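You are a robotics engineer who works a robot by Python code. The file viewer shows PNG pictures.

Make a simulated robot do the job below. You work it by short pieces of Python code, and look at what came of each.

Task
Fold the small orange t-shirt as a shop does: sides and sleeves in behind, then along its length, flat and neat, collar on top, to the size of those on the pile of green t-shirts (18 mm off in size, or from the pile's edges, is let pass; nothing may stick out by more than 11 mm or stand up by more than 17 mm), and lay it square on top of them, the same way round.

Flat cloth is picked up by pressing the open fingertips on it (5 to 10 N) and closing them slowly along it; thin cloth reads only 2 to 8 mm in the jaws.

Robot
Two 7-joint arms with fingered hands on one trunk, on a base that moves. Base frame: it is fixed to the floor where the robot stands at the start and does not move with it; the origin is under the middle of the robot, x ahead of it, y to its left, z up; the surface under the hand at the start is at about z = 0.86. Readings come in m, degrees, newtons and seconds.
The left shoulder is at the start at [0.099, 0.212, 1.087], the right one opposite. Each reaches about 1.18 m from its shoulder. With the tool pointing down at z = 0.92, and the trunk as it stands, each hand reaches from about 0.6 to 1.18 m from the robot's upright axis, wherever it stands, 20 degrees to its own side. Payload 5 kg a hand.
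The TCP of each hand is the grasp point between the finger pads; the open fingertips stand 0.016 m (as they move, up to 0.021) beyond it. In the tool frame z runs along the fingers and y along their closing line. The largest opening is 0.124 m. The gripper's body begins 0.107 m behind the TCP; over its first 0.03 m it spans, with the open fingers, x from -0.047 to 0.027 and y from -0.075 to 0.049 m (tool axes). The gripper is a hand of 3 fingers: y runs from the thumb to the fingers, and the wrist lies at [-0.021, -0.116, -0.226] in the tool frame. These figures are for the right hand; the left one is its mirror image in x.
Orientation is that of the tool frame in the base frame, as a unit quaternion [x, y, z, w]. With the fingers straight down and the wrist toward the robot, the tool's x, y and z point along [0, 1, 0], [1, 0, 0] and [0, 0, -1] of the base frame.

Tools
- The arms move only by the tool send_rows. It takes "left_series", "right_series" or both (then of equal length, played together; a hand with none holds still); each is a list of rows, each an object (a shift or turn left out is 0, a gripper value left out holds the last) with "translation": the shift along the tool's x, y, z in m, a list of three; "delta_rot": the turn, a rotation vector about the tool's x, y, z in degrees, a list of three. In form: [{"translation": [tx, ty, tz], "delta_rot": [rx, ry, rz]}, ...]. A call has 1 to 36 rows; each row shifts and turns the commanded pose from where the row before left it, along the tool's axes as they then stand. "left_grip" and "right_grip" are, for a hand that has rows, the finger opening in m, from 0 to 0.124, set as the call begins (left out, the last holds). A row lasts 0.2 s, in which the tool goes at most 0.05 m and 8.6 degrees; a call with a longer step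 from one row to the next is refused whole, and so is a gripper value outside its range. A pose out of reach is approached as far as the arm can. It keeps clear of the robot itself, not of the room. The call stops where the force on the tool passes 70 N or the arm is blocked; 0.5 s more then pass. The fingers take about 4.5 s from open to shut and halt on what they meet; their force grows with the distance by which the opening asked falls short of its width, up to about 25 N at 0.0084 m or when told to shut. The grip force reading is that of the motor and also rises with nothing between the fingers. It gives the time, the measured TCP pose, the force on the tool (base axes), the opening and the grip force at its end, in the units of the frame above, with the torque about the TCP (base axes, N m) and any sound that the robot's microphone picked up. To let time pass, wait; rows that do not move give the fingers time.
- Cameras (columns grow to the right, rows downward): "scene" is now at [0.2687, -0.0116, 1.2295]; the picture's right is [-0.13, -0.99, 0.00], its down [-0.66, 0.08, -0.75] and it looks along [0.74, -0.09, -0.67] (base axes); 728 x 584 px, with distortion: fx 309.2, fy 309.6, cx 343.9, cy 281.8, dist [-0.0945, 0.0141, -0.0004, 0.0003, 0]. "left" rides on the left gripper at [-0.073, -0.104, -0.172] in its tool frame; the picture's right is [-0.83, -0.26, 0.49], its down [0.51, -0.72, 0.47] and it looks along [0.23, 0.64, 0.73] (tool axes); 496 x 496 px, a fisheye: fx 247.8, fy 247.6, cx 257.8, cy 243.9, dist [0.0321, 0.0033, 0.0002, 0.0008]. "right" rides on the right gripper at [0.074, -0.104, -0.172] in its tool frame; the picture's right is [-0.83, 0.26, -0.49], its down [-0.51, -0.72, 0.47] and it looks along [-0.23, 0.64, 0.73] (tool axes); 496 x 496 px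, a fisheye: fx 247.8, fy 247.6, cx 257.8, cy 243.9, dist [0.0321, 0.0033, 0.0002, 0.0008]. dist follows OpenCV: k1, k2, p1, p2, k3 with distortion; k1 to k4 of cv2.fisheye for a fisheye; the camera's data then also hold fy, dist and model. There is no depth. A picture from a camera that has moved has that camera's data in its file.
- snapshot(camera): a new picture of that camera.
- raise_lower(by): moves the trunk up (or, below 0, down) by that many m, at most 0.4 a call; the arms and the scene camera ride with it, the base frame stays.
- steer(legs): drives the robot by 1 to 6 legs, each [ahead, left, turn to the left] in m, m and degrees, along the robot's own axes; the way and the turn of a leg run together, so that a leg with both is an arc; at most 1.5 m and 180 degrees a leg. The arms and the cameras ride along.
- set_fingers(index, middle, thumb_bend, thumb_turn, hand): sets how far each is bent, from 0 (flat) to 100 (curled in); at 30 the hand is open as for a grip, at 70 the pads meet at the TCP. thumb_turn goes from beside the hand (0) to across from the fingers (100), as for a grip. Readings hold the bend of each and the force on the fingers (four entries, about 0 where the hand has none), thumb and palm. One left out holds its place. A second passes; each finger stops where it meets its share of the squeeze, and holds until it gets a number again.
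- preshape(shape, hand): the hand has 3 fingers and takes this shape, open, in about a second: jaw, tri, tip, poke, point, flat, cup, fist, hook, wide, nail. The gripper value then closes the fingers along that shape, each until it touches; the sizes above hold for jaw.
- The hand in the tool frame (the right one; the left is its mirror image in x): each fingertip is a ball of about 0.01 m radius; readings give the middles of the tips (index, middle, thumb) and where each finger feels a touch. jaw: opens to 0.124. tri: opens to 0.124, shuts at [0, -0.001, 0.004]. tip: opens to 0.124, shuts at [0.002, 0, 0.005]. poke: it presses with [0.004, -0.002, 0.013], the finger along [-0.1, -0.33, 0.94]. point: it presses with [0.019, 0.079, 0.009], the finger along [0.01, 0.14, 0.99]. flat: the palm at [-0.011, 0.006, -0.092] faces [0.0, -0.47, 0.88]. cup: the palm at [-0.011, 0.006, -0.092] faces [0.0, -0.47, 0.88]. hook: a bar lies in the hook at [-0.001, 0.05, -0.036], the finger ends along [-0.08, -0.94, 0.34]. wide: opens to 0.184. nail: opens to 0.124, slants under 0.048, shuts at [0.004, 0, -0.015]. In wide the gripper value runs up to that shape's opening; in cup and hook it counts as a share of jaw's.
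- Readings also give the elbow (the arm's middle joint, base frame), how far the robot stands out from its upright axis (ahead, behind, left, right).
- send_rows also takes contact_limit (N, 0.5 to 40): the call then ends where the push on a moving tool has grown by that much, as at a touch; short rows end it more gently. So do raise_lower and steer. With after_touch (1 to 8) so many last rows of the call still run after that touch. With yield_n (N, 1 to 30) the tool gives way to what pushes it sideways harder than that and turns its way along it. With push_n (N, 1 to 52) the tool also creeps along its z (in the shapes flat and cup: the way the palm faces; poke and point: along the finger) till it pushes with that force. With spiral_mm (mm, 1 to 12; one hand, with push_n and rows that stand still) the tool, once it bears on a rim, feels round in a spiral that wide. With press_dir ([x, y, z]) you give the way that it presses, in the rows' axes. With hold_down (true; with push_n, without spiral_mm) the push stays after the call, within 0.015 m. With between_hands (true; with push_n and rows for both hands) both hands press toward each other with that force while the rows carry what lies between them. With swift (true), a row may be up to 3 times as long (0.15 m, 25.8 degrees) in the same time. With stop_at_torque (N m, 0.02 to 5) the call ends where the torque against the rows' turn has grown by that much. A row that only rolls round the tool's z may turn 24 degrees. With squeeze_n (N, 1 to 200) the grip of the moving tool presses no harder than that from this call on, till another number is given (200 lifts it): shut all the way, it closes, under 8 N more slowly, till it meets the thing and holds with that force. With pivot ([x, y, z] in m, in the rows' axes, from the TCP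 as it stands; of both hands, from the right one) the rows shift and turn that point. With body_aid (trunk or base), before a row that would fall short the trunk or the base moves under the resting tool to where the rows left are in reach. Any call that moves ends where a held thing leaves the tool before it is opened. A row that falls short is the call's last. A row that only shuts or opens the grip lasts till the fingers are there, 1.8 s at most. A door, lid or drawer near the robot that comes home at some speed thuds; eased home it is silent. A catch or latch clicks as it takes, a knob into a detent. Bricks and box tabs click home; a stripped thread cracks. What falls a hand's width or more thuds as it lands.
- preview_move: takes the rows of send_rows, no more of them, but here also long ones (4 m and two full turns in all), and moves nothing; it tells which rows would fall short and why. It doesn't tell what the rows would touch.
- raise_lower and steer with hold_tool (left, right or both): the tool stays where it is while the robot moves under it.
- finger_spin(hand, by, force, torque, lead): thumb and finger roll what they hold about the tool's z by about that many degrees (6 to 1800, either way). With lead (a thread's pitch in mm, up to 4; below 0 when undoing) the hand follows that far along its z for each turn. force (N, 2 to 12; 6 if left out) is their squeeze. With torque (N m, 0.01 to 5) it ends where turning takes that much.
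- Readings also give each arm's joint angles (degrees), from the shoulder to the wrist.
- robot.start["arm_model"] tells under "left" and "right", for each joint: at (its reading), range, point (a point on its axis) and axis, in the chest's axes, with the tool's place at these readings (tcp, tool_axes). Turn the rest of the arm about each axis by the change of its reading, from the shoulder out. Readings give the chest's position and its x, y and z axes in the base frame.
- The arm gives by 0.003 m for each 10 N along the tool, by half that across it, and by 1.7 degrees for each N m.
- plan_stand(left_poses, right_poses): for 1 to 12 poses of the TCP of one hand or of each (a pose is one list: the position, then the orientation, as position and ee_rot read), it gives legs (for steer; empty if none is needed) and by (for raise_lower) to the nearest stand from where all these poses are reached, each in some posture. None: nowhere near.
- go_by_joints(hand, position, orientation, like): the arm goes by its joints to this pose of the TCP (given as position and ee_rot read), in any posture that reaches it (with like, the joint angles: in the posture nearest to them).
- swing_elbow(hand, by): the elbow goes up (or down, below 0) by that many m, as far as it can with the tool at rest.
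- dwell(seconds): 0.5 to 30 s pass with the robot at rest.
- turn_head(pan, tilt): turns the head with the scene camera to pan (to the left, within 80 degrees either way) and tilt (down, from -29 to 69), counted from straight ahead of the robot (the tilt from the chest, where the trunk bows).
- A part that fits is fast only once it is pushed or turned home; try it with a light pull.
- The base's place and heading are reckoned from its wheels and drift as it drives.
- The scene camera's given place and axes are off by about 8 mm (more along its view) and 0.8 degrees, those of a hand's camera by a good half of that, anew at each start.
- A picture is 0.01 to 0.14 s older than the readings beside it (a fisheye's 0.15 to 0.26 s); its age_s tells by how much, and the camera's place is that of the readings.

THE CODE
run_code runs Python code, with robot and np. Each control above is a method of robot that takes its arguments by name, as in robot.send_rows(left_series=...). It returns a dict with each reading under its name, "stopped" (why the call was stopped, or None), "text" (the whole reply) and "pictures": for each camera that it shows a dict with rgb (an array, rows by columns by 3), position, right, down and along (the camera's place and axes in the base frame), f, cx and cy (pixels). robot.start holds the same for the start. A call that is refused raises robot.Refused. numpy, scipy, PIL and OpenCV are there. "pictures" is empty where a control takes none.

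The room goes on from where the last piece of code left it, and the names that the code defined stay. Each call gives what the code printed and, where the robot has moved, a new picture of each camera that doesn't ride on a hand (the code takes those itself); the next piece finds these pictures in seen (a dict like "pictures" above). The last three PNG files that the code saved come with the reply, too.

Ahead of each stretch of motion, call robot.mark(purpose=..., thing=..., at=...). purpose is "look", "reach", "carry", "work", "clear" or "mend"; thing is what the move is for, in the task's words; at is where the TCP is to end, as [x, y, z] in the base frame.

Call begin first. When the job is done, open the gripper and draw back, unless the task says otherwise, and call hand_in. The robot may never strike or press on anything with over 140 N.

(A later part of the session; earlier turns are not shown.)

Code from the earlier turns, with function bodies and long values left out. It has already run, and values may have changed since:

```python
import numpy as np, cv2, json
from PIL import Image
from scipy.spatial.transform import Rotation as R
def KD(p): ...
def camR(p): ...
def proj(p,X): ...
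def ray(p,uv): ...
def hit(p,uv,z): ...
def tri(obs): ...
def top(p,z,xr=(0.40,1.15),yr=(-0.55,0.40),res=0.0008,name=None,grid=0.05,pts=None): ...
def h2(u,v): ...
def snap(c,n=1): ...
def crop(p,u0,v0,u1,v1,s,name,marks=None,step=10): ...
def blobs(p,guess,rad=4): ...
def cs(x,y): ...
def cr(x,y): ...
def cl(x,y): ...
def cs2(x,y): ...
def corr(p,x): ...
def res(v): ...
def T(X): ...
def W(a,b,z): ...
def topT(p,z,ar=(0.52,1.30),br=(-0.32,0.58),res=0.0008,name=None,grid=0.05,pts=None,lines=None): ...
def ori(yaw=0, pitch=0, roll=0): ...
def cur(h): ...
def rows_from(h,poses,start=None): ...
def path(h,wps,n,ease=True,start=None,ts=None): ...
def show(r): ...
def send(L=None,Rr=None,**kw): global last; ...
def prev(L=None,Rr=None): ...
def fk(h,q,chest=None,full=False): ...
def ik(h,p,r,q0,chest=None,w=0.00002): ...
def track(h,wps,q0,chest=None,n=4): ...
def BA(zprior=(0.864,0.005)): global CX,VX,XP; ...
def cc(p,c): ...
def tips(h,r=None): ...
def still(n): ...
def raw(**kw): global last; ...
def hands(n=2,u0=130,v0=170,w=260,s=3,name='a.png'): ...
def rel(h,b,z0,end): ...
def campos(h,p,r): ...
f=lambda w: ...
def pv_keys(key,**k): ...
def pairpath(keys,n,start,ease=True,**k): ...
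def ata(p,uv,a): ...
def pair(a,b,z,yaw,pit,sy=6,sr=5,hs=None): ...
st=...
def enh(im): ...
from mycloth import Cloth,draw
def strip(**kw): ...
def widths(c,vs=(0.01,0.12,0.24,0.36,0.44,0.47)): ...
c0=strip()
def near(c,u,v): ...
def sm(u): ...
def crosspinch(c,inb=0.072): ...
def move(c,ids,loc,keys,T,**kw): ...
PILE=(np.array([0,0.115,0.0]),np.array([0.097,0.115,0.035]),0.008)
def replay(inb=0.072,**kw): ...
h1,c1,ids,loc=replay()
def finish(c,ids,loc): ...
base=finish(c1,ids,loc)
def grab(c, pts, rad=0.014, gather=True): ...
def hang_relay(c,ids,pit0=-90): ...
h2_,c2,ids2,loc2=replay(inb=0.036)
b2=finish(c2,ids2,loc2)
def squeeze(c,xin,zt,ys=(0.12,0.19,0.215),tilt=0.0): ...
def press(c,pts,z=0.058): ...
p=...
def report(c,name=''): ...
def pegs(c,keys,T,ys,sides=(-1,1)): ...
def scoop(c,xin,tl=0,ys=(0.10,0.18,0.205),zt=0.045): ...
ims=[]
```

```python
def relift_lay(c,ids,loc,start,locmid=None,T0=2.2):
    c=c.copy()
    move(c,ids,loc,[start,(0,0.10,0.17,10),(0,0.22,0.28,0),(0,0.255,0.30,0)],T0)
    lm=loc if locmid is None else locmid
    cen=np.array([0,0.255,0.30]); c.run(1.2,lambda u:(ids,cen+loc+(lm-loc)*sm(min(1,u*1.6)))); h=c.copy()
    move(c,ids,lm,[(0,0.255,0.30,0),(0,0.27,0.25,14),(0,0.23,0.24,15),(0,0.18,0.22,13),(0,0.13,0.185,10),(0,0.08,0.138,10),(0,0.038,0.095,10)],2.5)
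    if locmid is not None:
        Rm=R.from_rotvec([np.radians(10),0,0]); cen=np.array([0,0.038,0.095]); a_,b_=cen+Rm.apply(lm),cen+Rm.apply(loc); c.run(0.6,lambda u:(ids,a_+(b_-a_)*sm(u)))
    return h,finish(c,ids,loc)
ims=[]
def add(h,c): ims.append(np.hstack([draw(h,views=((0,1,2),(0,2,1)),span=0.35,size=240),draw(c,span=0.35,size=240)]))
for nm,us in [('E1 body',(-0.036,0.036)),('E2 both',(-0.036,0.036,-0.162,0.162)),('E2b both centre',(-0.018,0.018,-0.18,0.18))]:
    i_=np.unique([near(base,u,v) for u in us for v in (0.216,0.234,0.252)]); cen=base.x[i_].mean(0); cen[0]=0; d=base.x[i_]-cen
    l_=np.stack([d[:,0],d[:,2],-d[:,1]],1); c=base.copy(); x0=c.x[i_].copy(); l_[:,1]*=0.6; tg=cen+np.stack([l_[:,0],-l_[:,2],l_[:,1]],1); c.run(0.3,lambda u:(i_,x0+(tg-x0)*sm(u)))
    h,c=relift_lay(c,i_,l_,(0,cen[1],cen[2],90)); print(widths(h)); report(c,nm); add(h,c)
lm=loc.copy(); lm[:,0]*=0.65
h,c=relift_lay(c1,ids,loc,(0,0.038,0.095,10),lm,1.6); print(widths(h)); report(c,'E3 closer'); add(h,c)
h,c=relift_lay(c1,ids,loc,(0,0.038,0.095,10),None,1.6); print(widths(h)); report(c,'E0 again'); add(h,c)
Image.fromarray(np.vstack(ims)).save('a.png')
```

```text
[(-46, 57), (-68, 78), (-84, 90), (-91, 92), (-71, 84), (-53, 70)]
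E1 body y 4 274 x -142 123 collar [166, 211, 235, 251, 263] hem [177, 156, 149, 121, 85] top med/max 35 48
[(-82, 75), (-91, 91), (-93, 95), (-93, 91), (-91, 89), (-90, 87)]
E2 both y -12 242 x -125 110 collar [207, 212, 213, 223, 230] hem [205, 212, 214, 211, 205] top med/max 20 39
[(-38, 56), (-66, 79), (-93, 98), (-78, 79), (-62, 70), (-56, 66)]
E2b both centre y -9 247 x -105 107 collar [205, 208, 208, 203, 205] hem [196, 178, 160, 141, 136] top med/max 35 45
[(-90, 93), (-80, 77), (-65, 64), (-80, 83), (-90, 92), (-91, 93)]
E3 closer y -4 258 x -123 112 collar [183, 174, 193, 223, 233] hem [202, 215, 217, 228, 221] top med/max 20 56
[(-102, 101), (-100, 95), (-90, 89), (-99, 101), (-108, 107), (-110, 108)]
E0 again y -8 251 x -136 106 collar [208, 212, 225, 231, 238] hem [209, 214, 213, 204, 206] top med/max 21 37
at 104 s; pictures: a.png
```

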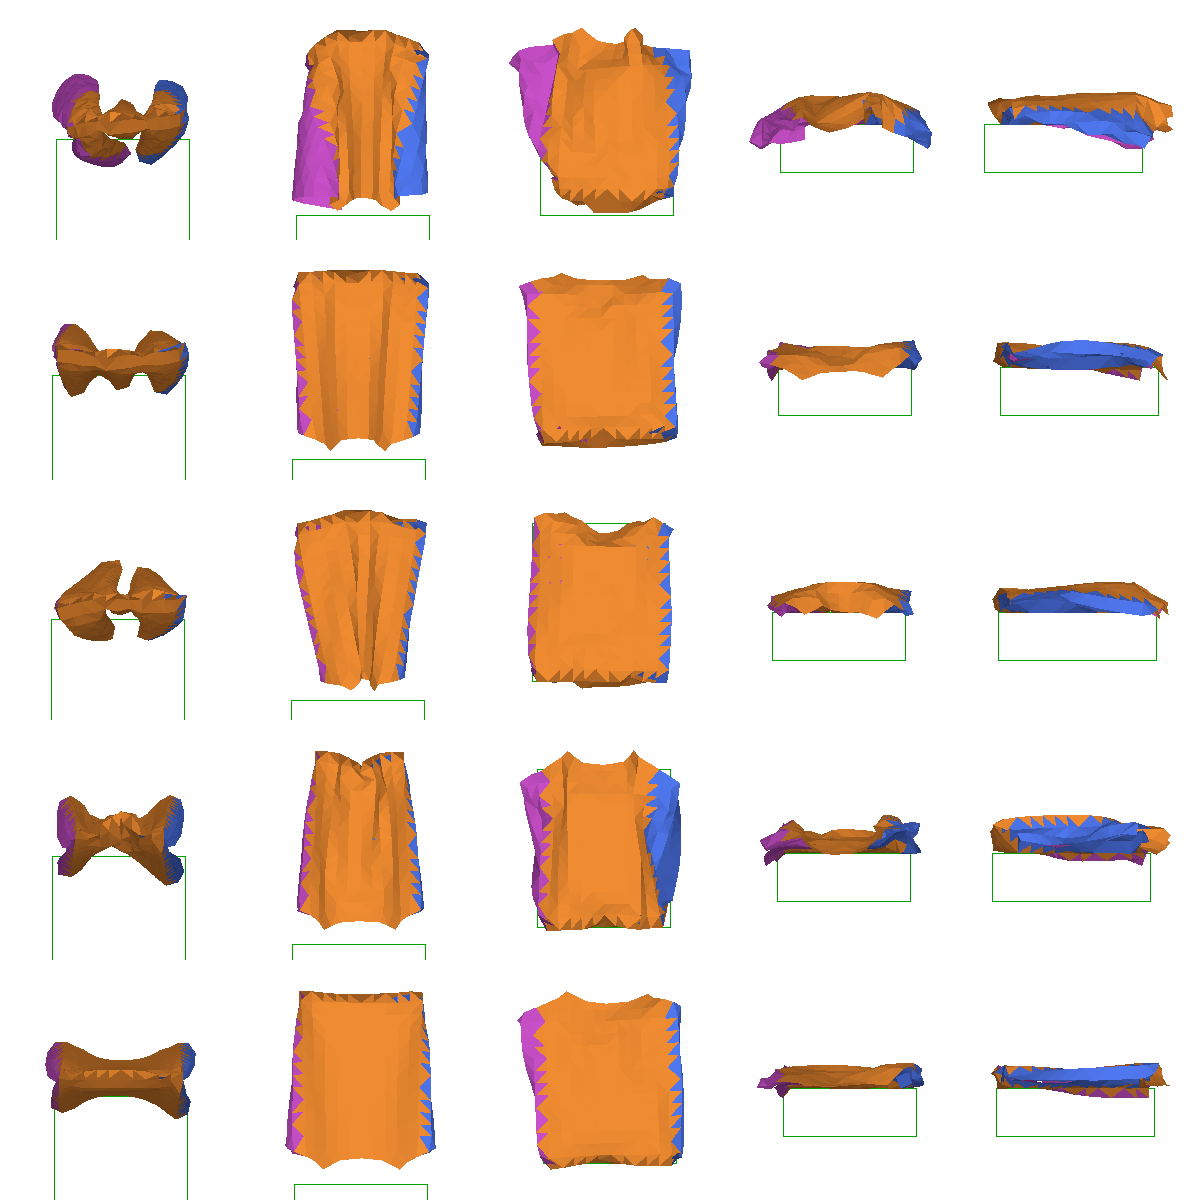

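```python
def rods(c,keys,T,dirv,ln=0.08,offs=((0,0,0),),sides=(-1,1)):
    K=np.array(keys,float); d=np.linalg.norm(np.diff(K,axis=0),axis=1)+1e-6; t=np.r_[0,np.cumsum(d)]/d.sum(); dirv=np.array(dirv,float); dirv/=np.linalg.norm(dirv)
    def bl(u):
        p=np.array([np.interp(sm(u),t,K[:,i]) for i in range(3)])
        return [((p+o)*[sg,1,1],(p+o+dirv*ln)*[sg,1,1]) for sg in sides for o in offs]
    c.run(T,balls=bl)
ims=[]
def add2(m,c): ims.append(np.hstack([draw(m,views=((0,1,2),(0,2,1)),span=0.35,size=240),draw(c,span=0.35,size=240)]))
for nm,z,xin,dv,y in [('fing in',0.044,0.07,(1,0,0.2),0.19),('fing in deep',0.046,0.045,(1,0,0.2),0.19),('rod',0.046,0.06,(0,1,0.1),0.15),('rod deep',0.046,0.04,(0,1,0.1),0.15)]:
    c=base.copy(); c.sf={}; rods(c,[(0.15,y,z-0.008),(0.11,y,z-0.004),(0.095,y,z+0.002),(xin,y,z+0.004)],1.5,dv); m=c.copy()
    rods(c,[(xin,y,z+0.004),(xin,0.29,z+0.004)],1.2,dv); c.run(0.6); report(c,nm); add2(m,c)
Image.fromarray(np.vstack(ims)).save('a.png')
```

```text
fing in y 34 310 x -136 137 collar [137, 224, 246, 254, 244] hem [194, 229, 231, 230, 203] top med/max 19 38
fing in deep y 10 273 x -103 113 collar [204, 214, 214, 213, 210] hem [201, 202, 200, 197, 195] top med/max 23 40
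rod y 8 262 x -105 112 collar [199, 207, 208, 204, 203] hem [201, 195, 183, 168, 153] top med/max 28 39
rod deep y 56 314 x -99 102 collar [196, 197, 187, 182, 176] hem [196, 181, 157, 128, 111] top med/max 33 48
at 104 s; pictures: a.png
```

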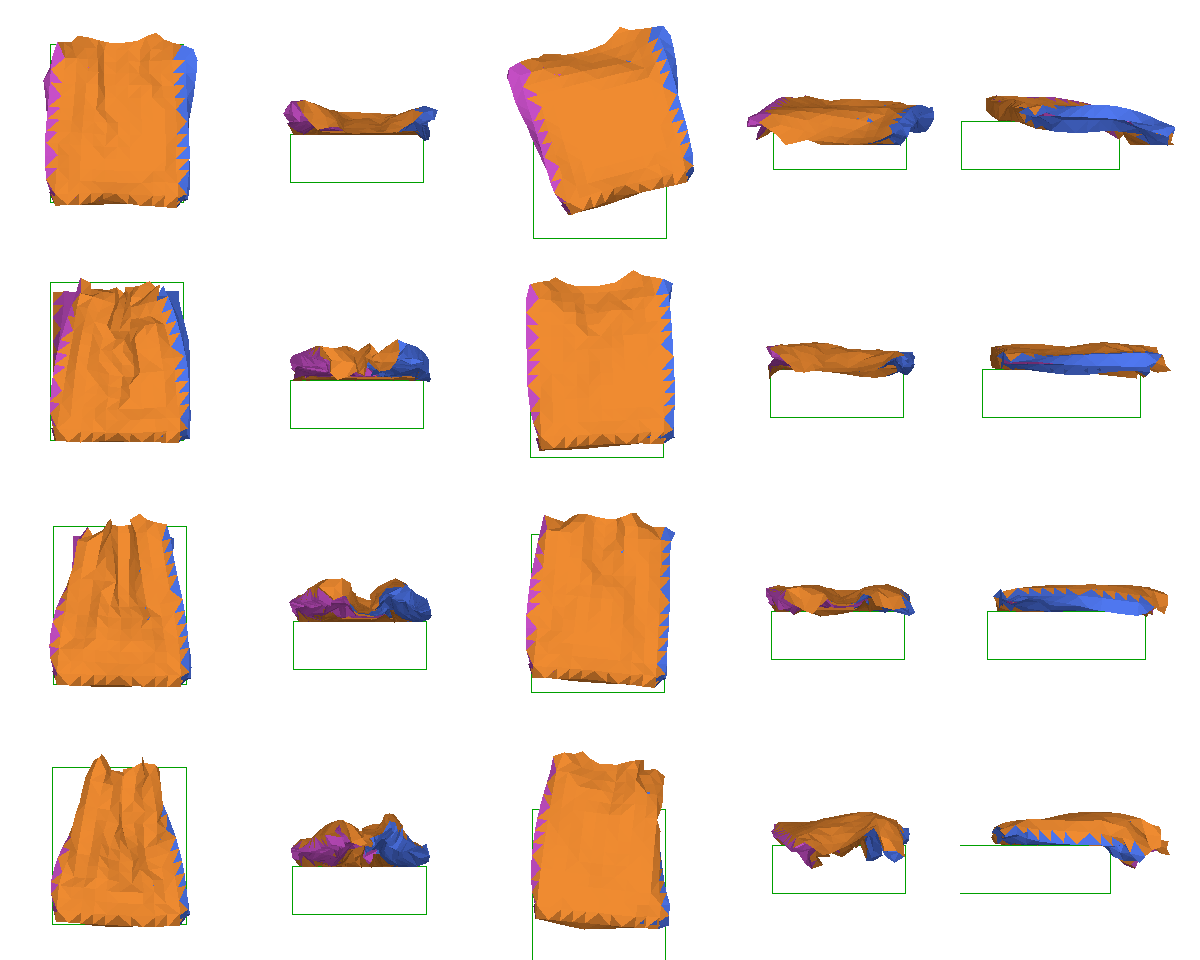

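```python
def on_table(c1,ids,loc):
    c=c1.copy(); move(c,ids,loc,[(0,0.038,0.095,10),(0,0.10,0.17,10),(0,0.22,0.28,0),(0,0.255,0.30,0)],1.6); c.box=None; c.sg[:]=0
    move(c,ids,loc,[(0,0.255,0.30,0),(0,0.255,0.245,8),(0,0.21,0.215,15),(0,0.15,0.18,13),(0,0.08,0.12,15),(0,0.03,0.06,20),(0,0.0,0.02,30)],3.0); c.run(0.8); return c
tb=on_table(c1,ids,loc); report(tb,'table')
def flip(c,i_,hgt=0.2,end=-0.255,T=3.0):
    c=c.copy(); cen=c.x[i_].mean(0); cen[0]=0; d=c.x[i_]-cen; d[:,2]*=0.7; l_=np.stack([d[:,0],-d[:,2],d[:,1]],1); y,z=cen[1:]
    x0=c.x[i_].copy(); c.run(0.2,lambda u:(i_,x0+(cen+d-x0)*sm(u)))
    move(c,i_,l_,[(0,y,z,-90),(0,y-0.035,z+0.06,-40),(0,0.08,hgt*0.9,-10),(0,-0.02,hgt,5)],T/2); m=c.copy()
    move(c,i_,l_,[(0,-0.02,hgt,5),(0,-0.12,hgt*0.75,25),(0,-0.2,0.07,40),(0,end,0.015,60)],T/2); c.run(0.8); return m,c
ims=[]; res={}
for nm,uvs in [('neck',[(s_*u,v) for s_ in (-1,1) for u,v in [(0.058,0.496),(0.07,0.486),(0.044,0.488),(0.054,0.468)]]),('centre',[(u,v) for u in (-0.015,0,0.015) for v in (0.48,0.468)])]:
    m,c=flip(tb,np.unique([near(tb,*q) for q in uvs])); res[nm]=c; print(nm,widths(c))
    ims.append(np.hstack([draw(m,span=0.4,size=300),draw(c,views=((0,1,2),),span=0.6,size=300)]))
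w=tb.uv[:,1]>0.3; i_=np.concatenate([np.where(w&(np.hypot(tb.x[:,0]-s_*0.085,tb.x[:,1]-0.205)<0.018))[0] for s_ in (-1,1)])
m,c=flip(tb,i_,0.18,-0.215); res['sh']=c; print('sh',widths(c)); ims.append(np.hstack([draw(m,span=0.4,size=300),draw(c,views=((0,1,2),),span=0.6,size=300)]))
Image.fromarray(np.vstack(ims)).save('a.png')
```

```text
table y -14 247 x -126 119 collar [191, 202, 206, 215, 225] hem [189, 214, 217, 223, 242] top med/max 20 52
neck [(-110, 110), (-108, 108), (-108, 92), (-88, 95), (-76, 81), (-73, 70)]
centre [(-106, 110), (-108, 108), (-108, 106), (-73, 67), (-50, 32), (-31, 13)]
sh [(-102, 115), (-109, 106), (-115, 83), (-112, 105), (-119, 112), (-113, 116)]
at 104 s; pictures: a.png
```

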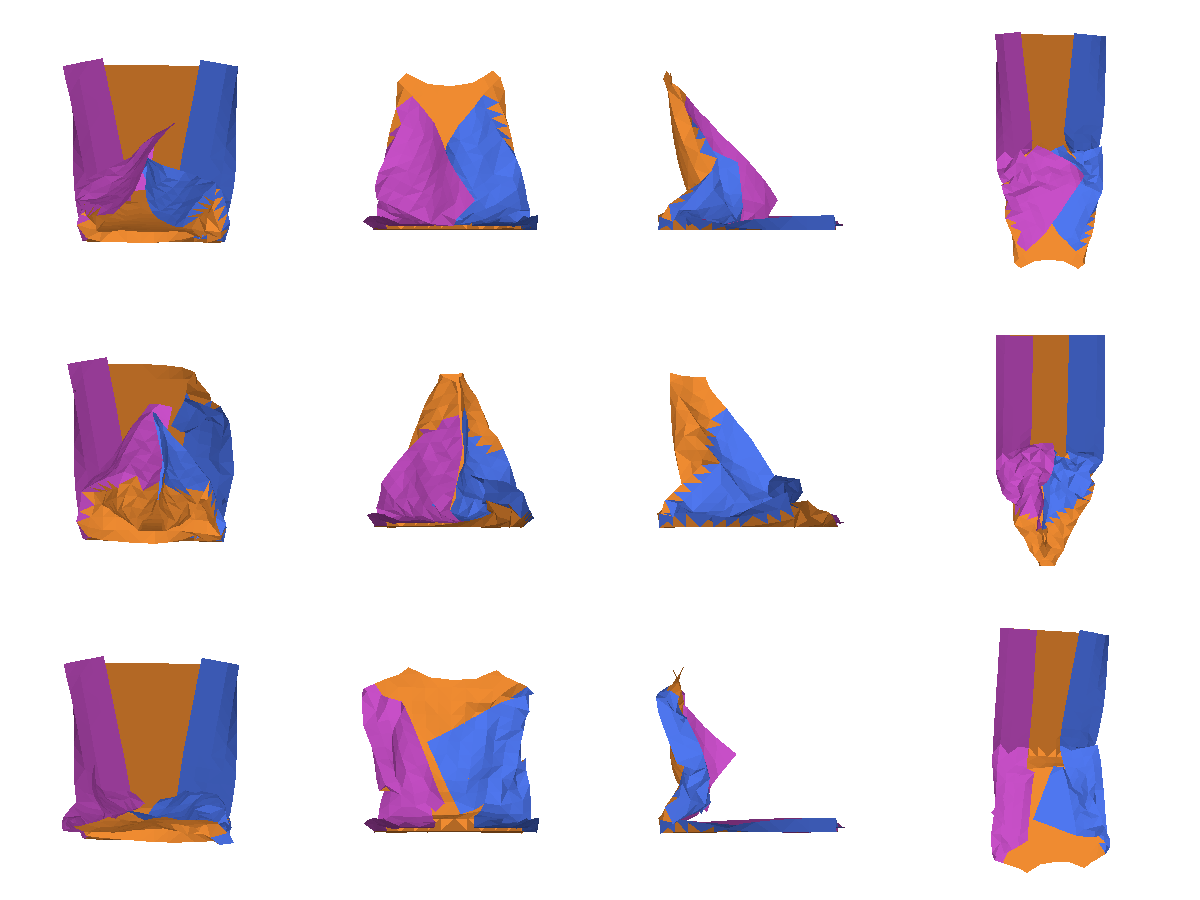

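```python
from scipy.spatial import cKDTree
def nint(c):
    x=c.x; M=cKDTree(x[c.E].mean(1)).sparse_distance_matrix(cKDTree(x[c.T].mean(1)),0.022,output_type='ndarray'); e,t=c.E[M['i']],c.T[M['j']]
    ok=~((e[:,:,None]==t[:,None,:]).any((1,2))); e,t=e[ok],t[ok]
    o=x[e[:,0]];d=x[e[:,1]]-o;a=x[t[:,0]];e1=x[t[:,1]]-a;e2=x[t[:,2]]-a; p=np.cross(d,e2);det=(e1*p).sum(1)+1e-20;s_=o-a;u=(s_*p).sum(1)/det;q=np.cross(s_,e1);v=(d*q).sum(1)/det;w=(e2*q).sum(1)/det
    return int(((u>0)&(v>0)&(u+v<1)&(w>0)&(w<1)).sum())
print([nint(c) for c in (c0,h1,c1,base,tb)])
def crosspinch(c,inb=0.072):
    ids=[];loc=[]
    for sg in (-1,1):
        for uu,lay in [(inb,0),(0.198-inb,1)]:
            for v,k in [(0.216,-1),(0.252,1)]:
                ids.append(near(c,sg*uu,v)); loc.append((sg*inb,k*(0.012-0.007*lay),-0.008*lay))
    ids=np.array(ids); loc=np.array(loc); ap=[near(c,sg*u,0.234) for sg in (-1,1) for u in (inb,0.198-inb)]
    al=np.r_[ids,ap]; x0=c.x[al].copy(); tg=np.r_[loc,[(sg*inb,0,z) for sg in (-1,1) for z in (0.0135,0.007)]]+[0,0.234,0.016]
    c.run(0.8,lambda u:(al,x0+(tg-x0)*sm(u))); return al,tg-[0,0.234,0.016]
h1,c1,ids,loc=replay(); base=finish(c1,ids,loc); print([nint(c) for c in (h1,c1,base)]); print(widths(h1)); report(base,'base')
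def necklift(c,i_,ang,T=1.5):
    c=c.copy(); cen=c.x[i_].mean(0); cen[0]=0; d=c.x[i_]-cen; d[:,2]*=0.5; l_=np.stack([d[:,0],-d[:,2],d[:,1]],1); y,z=cen[1:]
    x0=c.x[i_].copy(); c.run(0.2,lambda u:(i_,x0+(cen+d-x0)*sm(u))); Rr_=y-0.005
    ks=[(0,y,z,-90)]+[(0,0.005+Rr_*np.cos(t)*(1-0.08*np.sin(t)),0.05+Rr_*np.sin(t)*(1-0.08*np.sin(t)),-90+np.degrees(t)*1.2) for t in np.radians(np.linspace(ang/3,ang,3))]
    move(c,i_,l_,ks,T); xx=c.x[i_].copy(); c.run(0.4,lambda u:(i_,xx)); m=c.copy(); move(c,i_,l_,ks[::-1],T); c.run(0.6); return m,c
neck=np.unique([near(base,s_*u,v) for s_ in (-1,1) for u,v in [(0.058,0.496),(0.07,0.486),(0.044,0.488),(0.054,0.468)]])
ims=[]
for ang in (25,45,65,85):
    m,c=necklift(base,neck,ang); report(c,f'neck {ang} int {nint(c)}'); add2(m,c)
Image.fromarray(np.vstack(ims)).save('a.png')
```

```text
[0, 20, 35, 36, 53]
[10, 4, 39]
[(-97, 100), (-95, 96), (-90, 90), (-100, 96), (-109, 104), (-109, 105)]
base y -1 249 x -133 126 collar [188, 205, 213, 249, 260] hem [190, 209, 212, 224, 218] top med/max 20 41
neck 25 int 41 y -1 253 x -131 128 collar [188, 206, 213, 246, 259] hem [191, 210, 214, 225, 220] top med/max 20 44
neck 45 int 41 y -1 254 x -132 131 collar [190, 210, 222, 246, 263] hem [191, 214, 216, 227, 232] top med/max 19 43
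neck 65 int 41 y -1 250 x -117 138 collar [193, 211, 230, 238, 229] hem [192, 214, 216, 224, 229] top med/max 20 47
neck 85 int 26 y -2 252 x -118 124 collar [197, 215, 227, 218, 203] hem [193, 214, 217, 223, 229] top med/max 24 51
at 104 s; pictures: a.png
```

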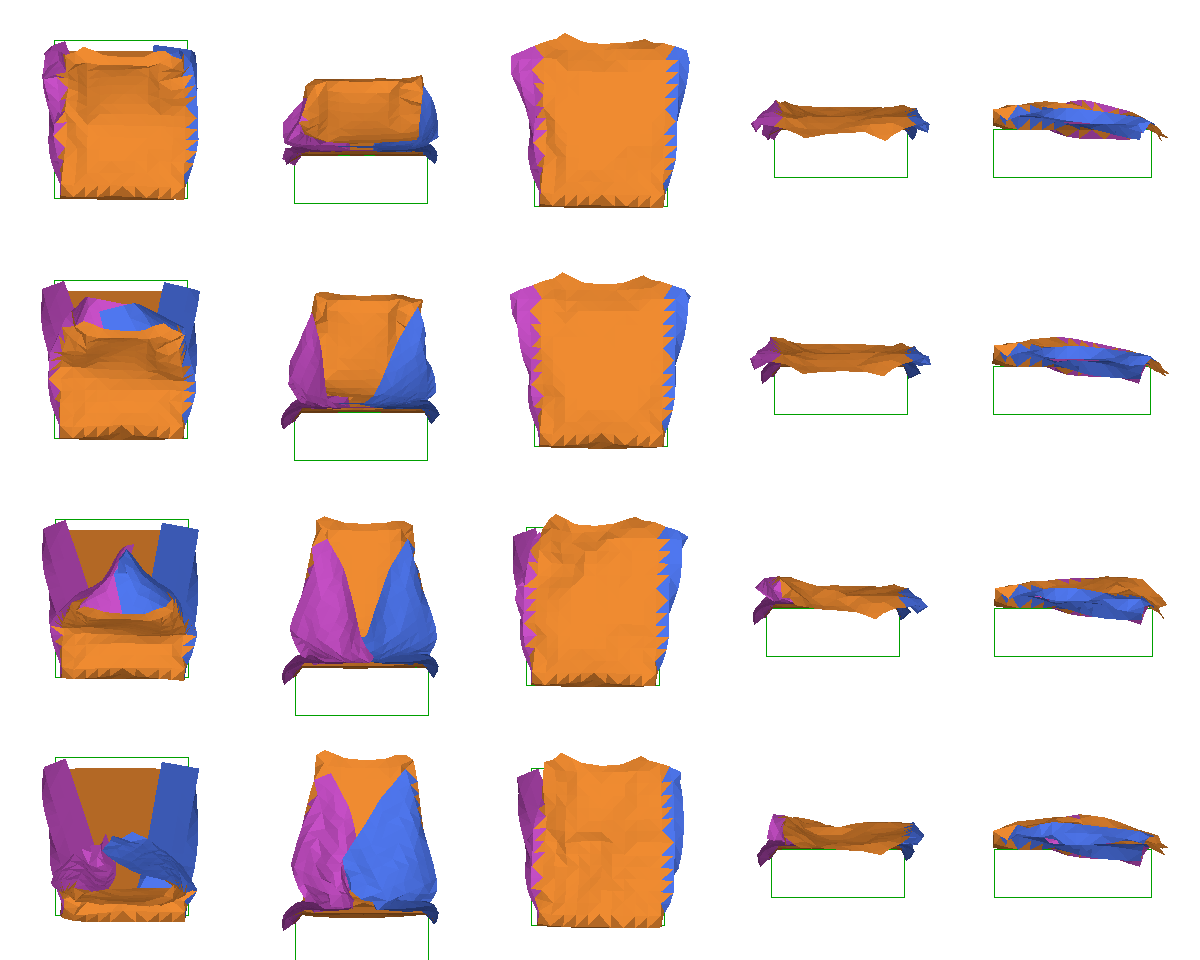

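```python
def on_table(h,ids,loc):
    c=h.copy()
    move(c,ids,loc,[(0,0.265,0.29,0),(0,0.265,0.245,8),(0,0.215,0.222,15),(0,0.15,0.185,13),(0,0.08,0.12,15),(0,0.03,0.06,20),(0,0.0,0.022,30)],3.0); c.run(0.8); return c
tb=on_table(h1,ids,loc); report(tb,f'table {nint(tb)}')
def gflip(c,i_,keys,T):
    c=c.copy(); cen=c.x[i_].mean(0); cen[0]=0; d=c.x[i_]-cen; l_=np.stack([d[:,0],-d[:,2],d[:,1]],1); y,z=cen[1:]
    move(c,i_,l_,[(0,y,z,-90)]+[(0,)+k for k in keys],T); c.run(0.8); return c
ims=[]; res={}
w=tb.uv[:,1]>0.3
sh=np.concatenate([np.where(w&(np.hypot(tb.x[:,0]-s_*0.085,tb.x[:,1]-0.205)<0.018))[0] for s_ in (-1,1)])
for nm,i_,keys,T_ in [('neck low',neck,[(0.21,0.05,-20),(0.12,0.075,25),(-0.1,0.075,45),(-0.22,0.045,60),(-0.29,0.012,70)],4),
  ('neck mid',neck,[(0.21,0.06,-20),(0.10,0.13,10),(-0.1,0.13,35),(-0.22,0.06,55),(-0.29,0.012,70)],4),
  ('neck high',neck,[(0.22,0.08,-40),(0.12,0.2,-10),(0.0,0.245,0),(-0.14,0.19,30),(-0.23,0.08,55),(-0.29,0.012,70)],4),
  ('hang',neck,[(0.22,0.08,-40),(0.12,0.25,-10),(0.15,0.45,0),(0.24,0.54,0),(0.22,0.48,5),(0.05,0.35,20),(-0.15,0.15,40),(-0.29,0.012,70)],6),
  ('sh mid',sh,[(0.17,0.06,-20),(0.08,0.12,10),(-0.08,0.12,35),(-0.18,0.06,55),(-0.25,0.012,70)],4)]:
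    c=gflip(tb,i_,keys,T_); res[nm]=c; print(nm,widths(c),nint(c),round(c.x[:,2].max(),3)); ims.append(draw(c,views=((0,1,2),),span=0.56,size=480)[:,90:390])
Image.fromarray(np.hstack(ims)).save('a.png')
```

```text
table 16 y -17 251 x -144 123 collar [184, 183, 203, 227, 241] hem [202, 216, 247, 249, 241] top med/max 18 53
neck low [(-121, 132), (-105, 114), (-87, 94), (-105, 89), (-93, 78), (-82, 67)] 23 0.059
neck mid [(-109, 122), (-103, 112), (-85, 110), (-94, 87), (-89, 79), (-83, 68)] 29 0.041
neck high [(-121, 108), (-106, 99), (-88, 93), (-104, 93), (-92, 76), (-84, 60)] 6 0.056
hang [(-117, 124), (-106, 105), (-132, 110), (-142, 100), (-116, 79), (-105, 65)] 25 0.063
sh mid [(-107, 91), (-105, 92), (-90, 92), (-132, 102), (-143, 118), (-151, 114)] 9 0.041
at 104 s; pictures: a.png
```

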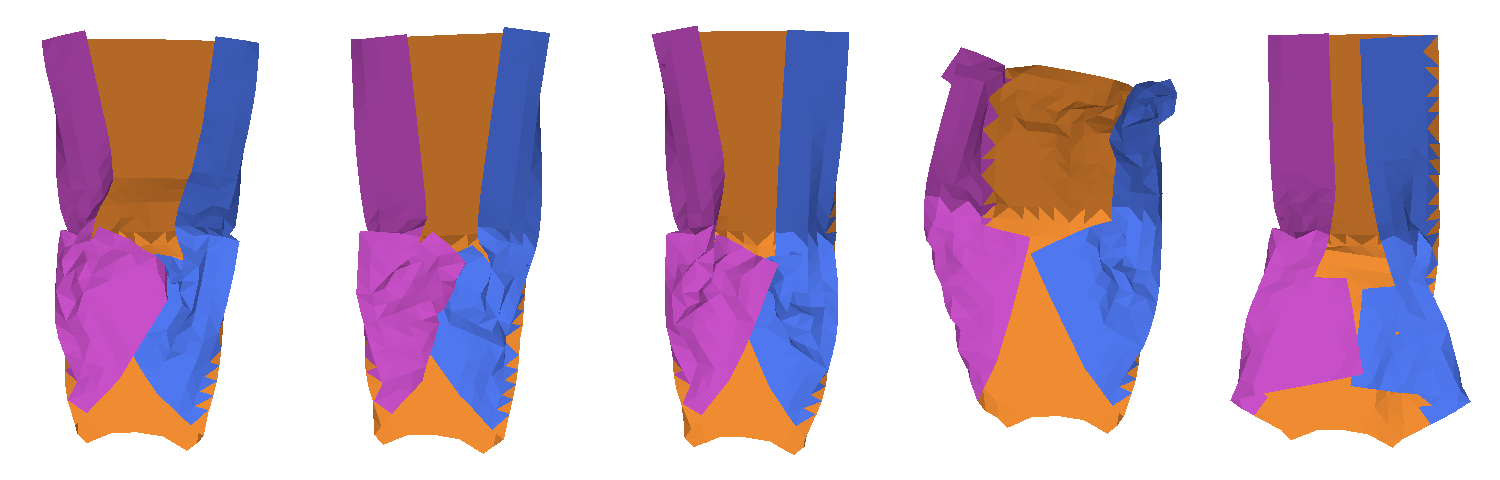

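```python
PH=30; DD=np.array([np.cos(np.radians(PH)),np.sin(np.radians(PH))]); NN=np.array([-DD[1],DD[0]]); PN=np.array([0.61,0.085])
def K_(s,t,z,pit,dy=0): q=PN+s*DD+t*NN; return (q[0],q[1],z,PH+dy,pit)
up=[(0.73,-0.138,1.06,1,10),(0.79,-0.10,1.16,4,6),(0.87,0.10,1.175,16,10),K_(0.47,0,1.16,18),K_(0.525,0,1.125,22)]
down=[K_(0.515,0,1.098,22),K_(0.465,0,1.076,18),K_(0.405,0,1.04,12),K_(0.35,0,0.985,2),K_(0.305,0,0.93,-10),K_(0.278,0,0.905,-15)]
nxt=[K_(0.30,0,0.95,0),K_(0.47,0,0.93,0),K_(0.47,0,0.88,-10),K_(0.52,0,0.88,0),K_(0.46,0,0.94,0),K_(0.3,0,1.02,15),K_(0.1,0,0.97,25),K_(0.02,0,0.89,25)]
pv_keys(up+down+nxt)
```

```text
['every row is in reach']
at 104 s; pictures: scene
```

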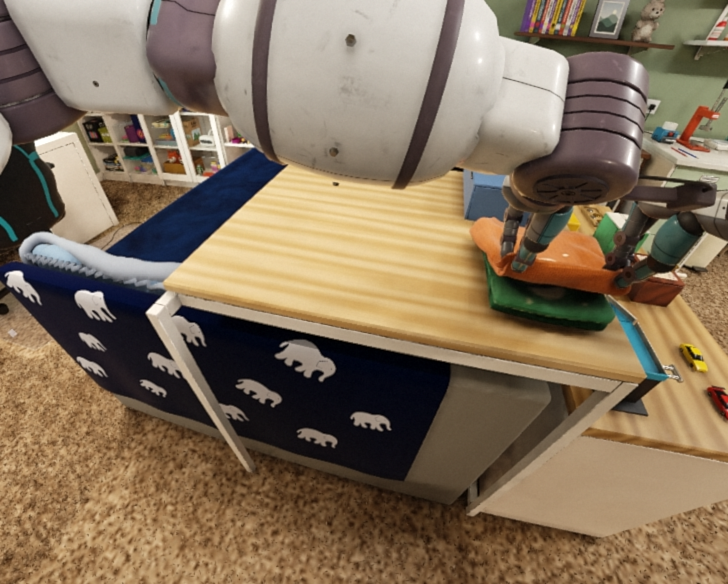

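```python
def fdstrip(hw=0.099,**kw):
    c=Cloth(**kw); u,v=c.uv.T; au=abs(u); c.x[:,2]=0.002
    for sgn,ztop in [(-1,0.016),(1,0.009)]:
        w=np.sign(u)==sgn; r=(ztop-0.002)/2; s0=hw-np.pi*r/2; th=np.clip((au[w]-s0)/r,0,np.pi)
        c.x[w,0]=sgn*(np.minimum(au[w],s0)+r*np.sin(th)-np.maximum(au[w]-s0-np.pi*r,0)); c.x[w,2]=0.002+r-r*np.cos(th)
    c.x[:,1]=0.496-v; c.x[:,0]*=-1; c.damp=30; c.run(0.6); c.damp=4; return c
fd=fdstrip(); print(widths(fd))
hem=np.unique([near(fd,s_*u,v) for s_ in (-1,1) for u in (0.072,0.126) for v in (0.018,0.036)])
pk=gflip(fd,hem,[(0.43,0.06,-20),(0.33,0.13,10),(0.17,0.12,35),(0.09,0.06,55),(0.05,0.03,80)],3.5); report(pk,f'packet {nint(pk)}')
i_=np.concatenate([np.where(np.hypot(pk.x[:,0]-s_*0.07,pk.x[:,1]-0.047)<0.016)[0] for s_ in (-1,1)])
c=pk.copy(); cen=c.x[i_].mean(0); cen[0]=0; d=c.x[i_]-cen; l_=np.stack([d[:,0],d[:,2],-d[:,1]],1)
move(c,i_,l_,[(0,cen[1],cen[2],90),(0,0.09,0.08,40),(0,0.18,0.2,5),(0,0.05,0.28,0),(0,-0.01,0.28,0)],3); hh=c.copy(); c.box=PILE
move(c,i_,l_,[(0,-0.01,0.28,0),(0,-0.01,0.24,-8),(0,0.04,0.225,-20),(0,0.11,0.17,-30),(0,0.17,0.10,-45),(0,0.205,0.055,-70)],3); c.run(1); report(c,f'final {nint(c)}')
Image.fromarray(np.vstack([np.hstack([draw(pk,views=((0,1,2),),span=0.35,size=260),draw(hh,views=((0,2,1),(1,2,0)),span=0.35,size=260)]),draw(c,span=0.35,size=260)])).save('a.png')
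```

```text
[(-91, 89), (-91, 89), (-91, 89), (-91, 89), (-91, 89), (-97, 94)]
packet 18 y -4 252 x -104 109 collar [200, 199, 199, 201, 201] hem [177, 182, 189, 192, 197] top med/max 2 44
final 21 y 2 251 x -109 112 collar [209, 212, 210, 204, 205] hem [207, 206, 197, 197, 197] top med/max 22 42
at 104 s; pictures: a.png
```

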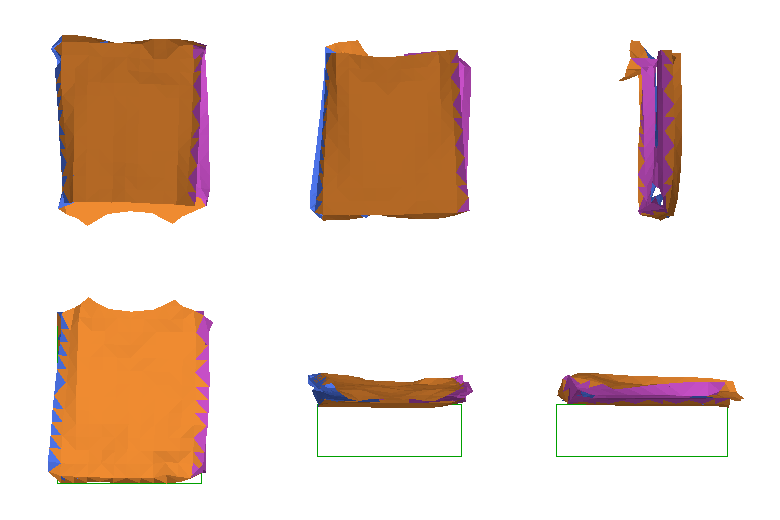

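```python
L,Rr=pairpath(up,34,st)
robot.mark(purpose='mend',thing='orange t-shirt, side folds opened at the shoulders: back to the table',at=L[-1][0].tolist())
pv=prev(L,Rr)
if 'short' not in pv['text']:
    r=send(L,Rr); st=up[-1]; print(r['left_joint angles'],r['right_joint angles'])
    Q=hands(n=2,u0=40,v0=120,w=420,s=1)
    S=snap('scene',2); crop(S,230,40,430,240,3,'b.png')
```

```text
every row is in reach
left fingertips at the last pose, as now bent (base frame): [[1.115, -0.023, 1.126], [1.114, 0.001, 1.127], [1.095, -0.017, 1.12]]
right fingertips at the last pose, as now bent (base frame): [[1.125, -0.139, 1.123], [1.137, -0.161, 1.124], [1.113, -0.155, 1.116]]
t 111.2 stopped None
left T [1.0308 0.405  1.1292] z [ 0.36  0.11 -0.93] y [0.85 0.37 0.38] F [ 0.3 -0.8  0. ] gap 0.0 gf 25.3 ff [0.0, 0.0, 0.0, 0.1, 0.1, 0.0]
right T [1.0975 0.2877 1.126 ] z [ 0.28  0.26 -0.92] y [0.74 0.55 0.38] F [-0.9 -0.2 -1. ] gap 0.0 gf 25.2 ff [0.1, 0.0, 0.0, 0.0, 0.0, 0.0]
[141.8, 10.5, -93.7, 49.7, 61.4, -54.6, 51.7] [128.1, 20.7, -59.1, 47.4, 62.2, -55.1, 9.3]
at 113 s; pictures: scene, a.png, b.png
```

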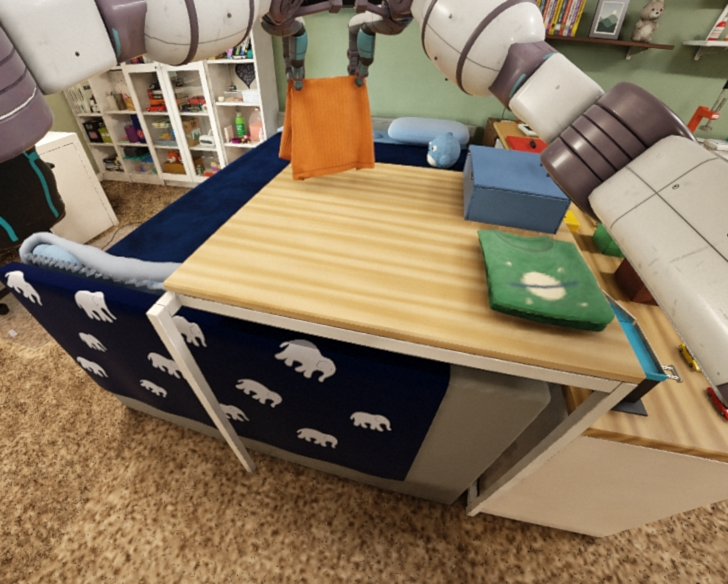

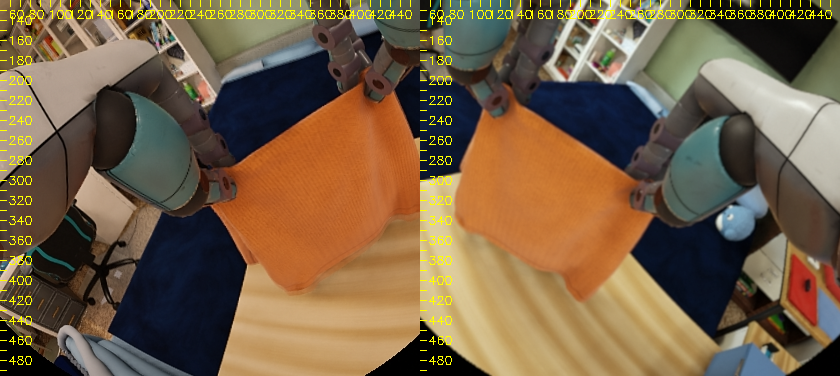

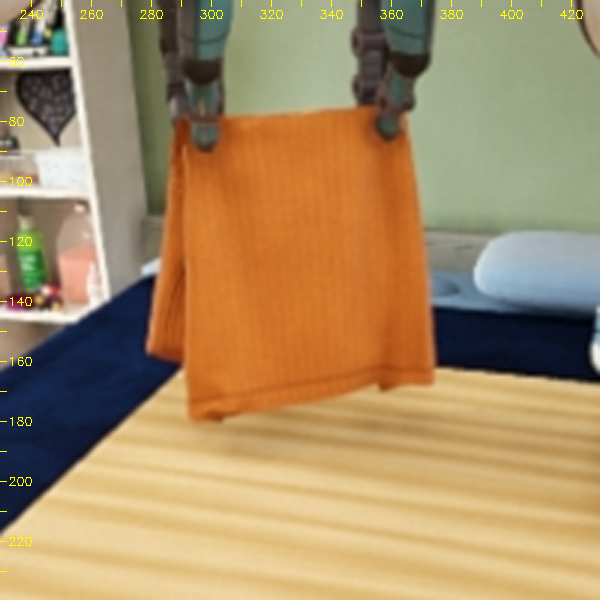

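```python
import inspect
print(st, down)
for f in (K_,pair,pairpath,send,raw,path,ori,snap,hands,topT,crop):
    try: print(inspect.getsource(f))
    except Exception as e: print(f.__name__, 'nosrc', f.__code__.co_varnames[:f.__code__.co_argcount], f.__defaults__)
p=snap('scene','s')
print(type(p))
```

```text
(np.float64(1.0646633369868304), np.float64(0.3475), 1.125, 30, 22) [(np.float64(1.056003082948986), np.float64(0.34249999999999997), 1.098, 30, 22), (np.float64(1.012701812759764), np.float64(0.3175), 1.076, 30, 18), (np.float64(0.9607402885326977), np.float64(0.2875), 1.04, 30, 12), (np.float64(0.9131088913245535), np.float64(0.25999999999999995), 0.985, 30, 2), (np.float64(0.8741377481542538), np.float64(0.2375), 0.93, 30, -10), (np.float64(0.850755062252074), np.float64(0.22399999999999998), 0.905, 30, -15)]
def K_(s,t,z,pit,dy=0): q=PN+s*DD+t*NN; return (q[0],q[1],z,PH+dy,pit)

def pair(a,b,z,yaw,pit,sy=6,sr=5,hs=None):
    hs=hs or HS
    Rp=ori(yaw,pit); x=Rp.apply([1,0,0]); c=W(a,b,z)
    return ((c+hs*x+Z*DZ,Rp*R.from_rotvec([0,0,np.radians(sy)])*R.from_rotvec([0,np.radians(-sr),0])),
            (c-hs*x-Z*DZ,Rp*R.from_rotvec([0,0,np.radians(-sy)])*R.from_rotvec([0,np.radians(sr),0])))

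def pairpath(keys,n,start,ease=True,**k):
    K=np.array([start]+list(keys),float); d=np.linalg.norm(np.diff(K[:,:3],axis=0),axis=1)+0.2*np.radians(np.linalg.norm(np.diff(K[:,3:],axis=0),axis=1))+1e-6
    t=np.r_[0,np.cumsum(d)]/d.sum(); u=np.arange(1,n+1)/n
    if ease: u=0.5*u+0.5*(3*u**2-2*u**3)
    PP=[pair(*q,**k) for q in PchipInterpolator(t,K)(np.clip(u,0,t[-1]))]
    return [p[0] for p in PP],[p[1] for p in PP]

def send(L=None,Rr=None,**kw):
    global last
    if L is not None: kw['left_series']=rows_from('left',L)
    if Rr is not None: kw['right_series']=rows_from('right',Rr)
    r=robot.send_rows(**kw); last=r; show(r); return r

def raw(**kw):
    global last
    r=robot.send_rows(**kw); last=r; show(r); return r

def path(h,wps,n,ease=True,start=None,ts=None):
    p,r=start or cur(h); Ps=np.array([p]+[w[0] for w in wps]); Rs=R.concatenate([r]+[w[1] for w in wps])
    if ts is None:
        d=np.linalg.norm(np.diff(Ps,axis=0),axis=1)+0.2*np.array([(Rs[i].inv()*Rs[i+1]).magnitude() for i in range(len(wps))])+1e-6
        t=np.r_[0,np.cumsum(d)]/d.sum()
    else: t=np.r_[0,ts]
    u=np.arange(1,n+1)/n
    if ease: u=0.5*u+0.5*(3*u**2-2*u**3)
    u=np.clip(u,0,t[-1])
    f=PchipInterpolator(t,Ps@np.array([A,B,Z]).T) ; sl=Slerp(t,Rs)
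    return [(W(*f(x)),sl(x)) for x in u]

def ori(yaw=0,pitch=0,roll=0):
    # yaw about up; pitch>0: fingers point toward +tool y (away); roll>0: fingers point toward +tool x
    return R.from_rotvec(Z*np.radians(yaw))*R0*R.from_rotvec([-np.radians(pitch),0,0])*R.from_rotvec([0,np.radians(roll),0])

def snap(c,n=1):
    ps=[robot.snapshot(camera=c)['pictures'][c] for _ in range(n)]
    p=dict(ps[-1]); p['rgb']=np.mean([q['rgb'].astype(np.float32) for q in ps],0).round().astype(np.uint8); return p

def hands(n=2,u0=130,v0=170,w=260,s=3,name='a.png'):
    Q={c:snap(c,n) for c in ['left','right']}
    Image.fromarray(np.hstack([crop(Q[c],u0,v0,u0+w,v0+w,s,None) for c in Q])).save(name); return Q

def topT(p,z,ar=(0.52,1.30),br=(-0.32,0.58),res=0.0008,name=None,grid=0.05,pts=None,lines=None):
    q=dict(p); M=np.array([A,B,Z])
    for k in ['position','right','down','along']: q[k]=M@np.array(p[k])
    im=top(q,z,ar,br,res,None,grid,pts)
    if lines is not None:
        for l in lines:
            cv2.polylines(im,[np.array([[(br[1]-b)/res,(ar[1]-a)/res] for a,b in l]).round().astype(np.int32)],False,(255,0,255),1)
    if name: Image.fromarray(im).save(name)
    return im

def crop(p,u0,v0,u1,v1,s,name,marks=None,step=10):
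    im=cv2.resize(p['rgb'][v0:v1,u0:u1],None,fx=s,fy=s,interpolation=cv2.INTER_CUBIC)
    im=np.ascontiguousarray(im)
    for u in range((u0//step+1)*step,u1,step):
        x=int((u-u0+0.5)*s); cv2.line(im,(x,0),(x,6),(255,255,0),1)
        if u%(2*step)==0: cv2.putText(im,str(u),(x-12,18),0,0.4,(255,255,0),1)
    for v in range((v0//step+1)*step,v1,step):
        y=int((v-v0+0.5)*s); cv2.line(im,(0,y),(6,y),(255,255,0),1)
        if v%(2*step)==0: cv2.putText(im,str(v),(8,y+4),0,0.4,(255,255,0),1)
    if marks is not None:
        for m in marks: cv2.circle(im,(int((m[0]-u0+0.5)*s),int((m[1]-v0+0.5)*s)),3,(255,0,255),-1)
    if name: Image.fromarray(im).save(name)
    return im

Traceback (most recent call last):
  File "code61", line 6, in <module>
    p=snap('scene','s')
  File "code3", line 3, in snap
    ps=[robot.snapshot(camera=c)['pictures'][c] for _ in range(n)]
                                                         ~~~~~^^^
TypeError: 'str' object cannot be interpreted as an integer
at 113 s; pictures: none, as the robot has not moved
```

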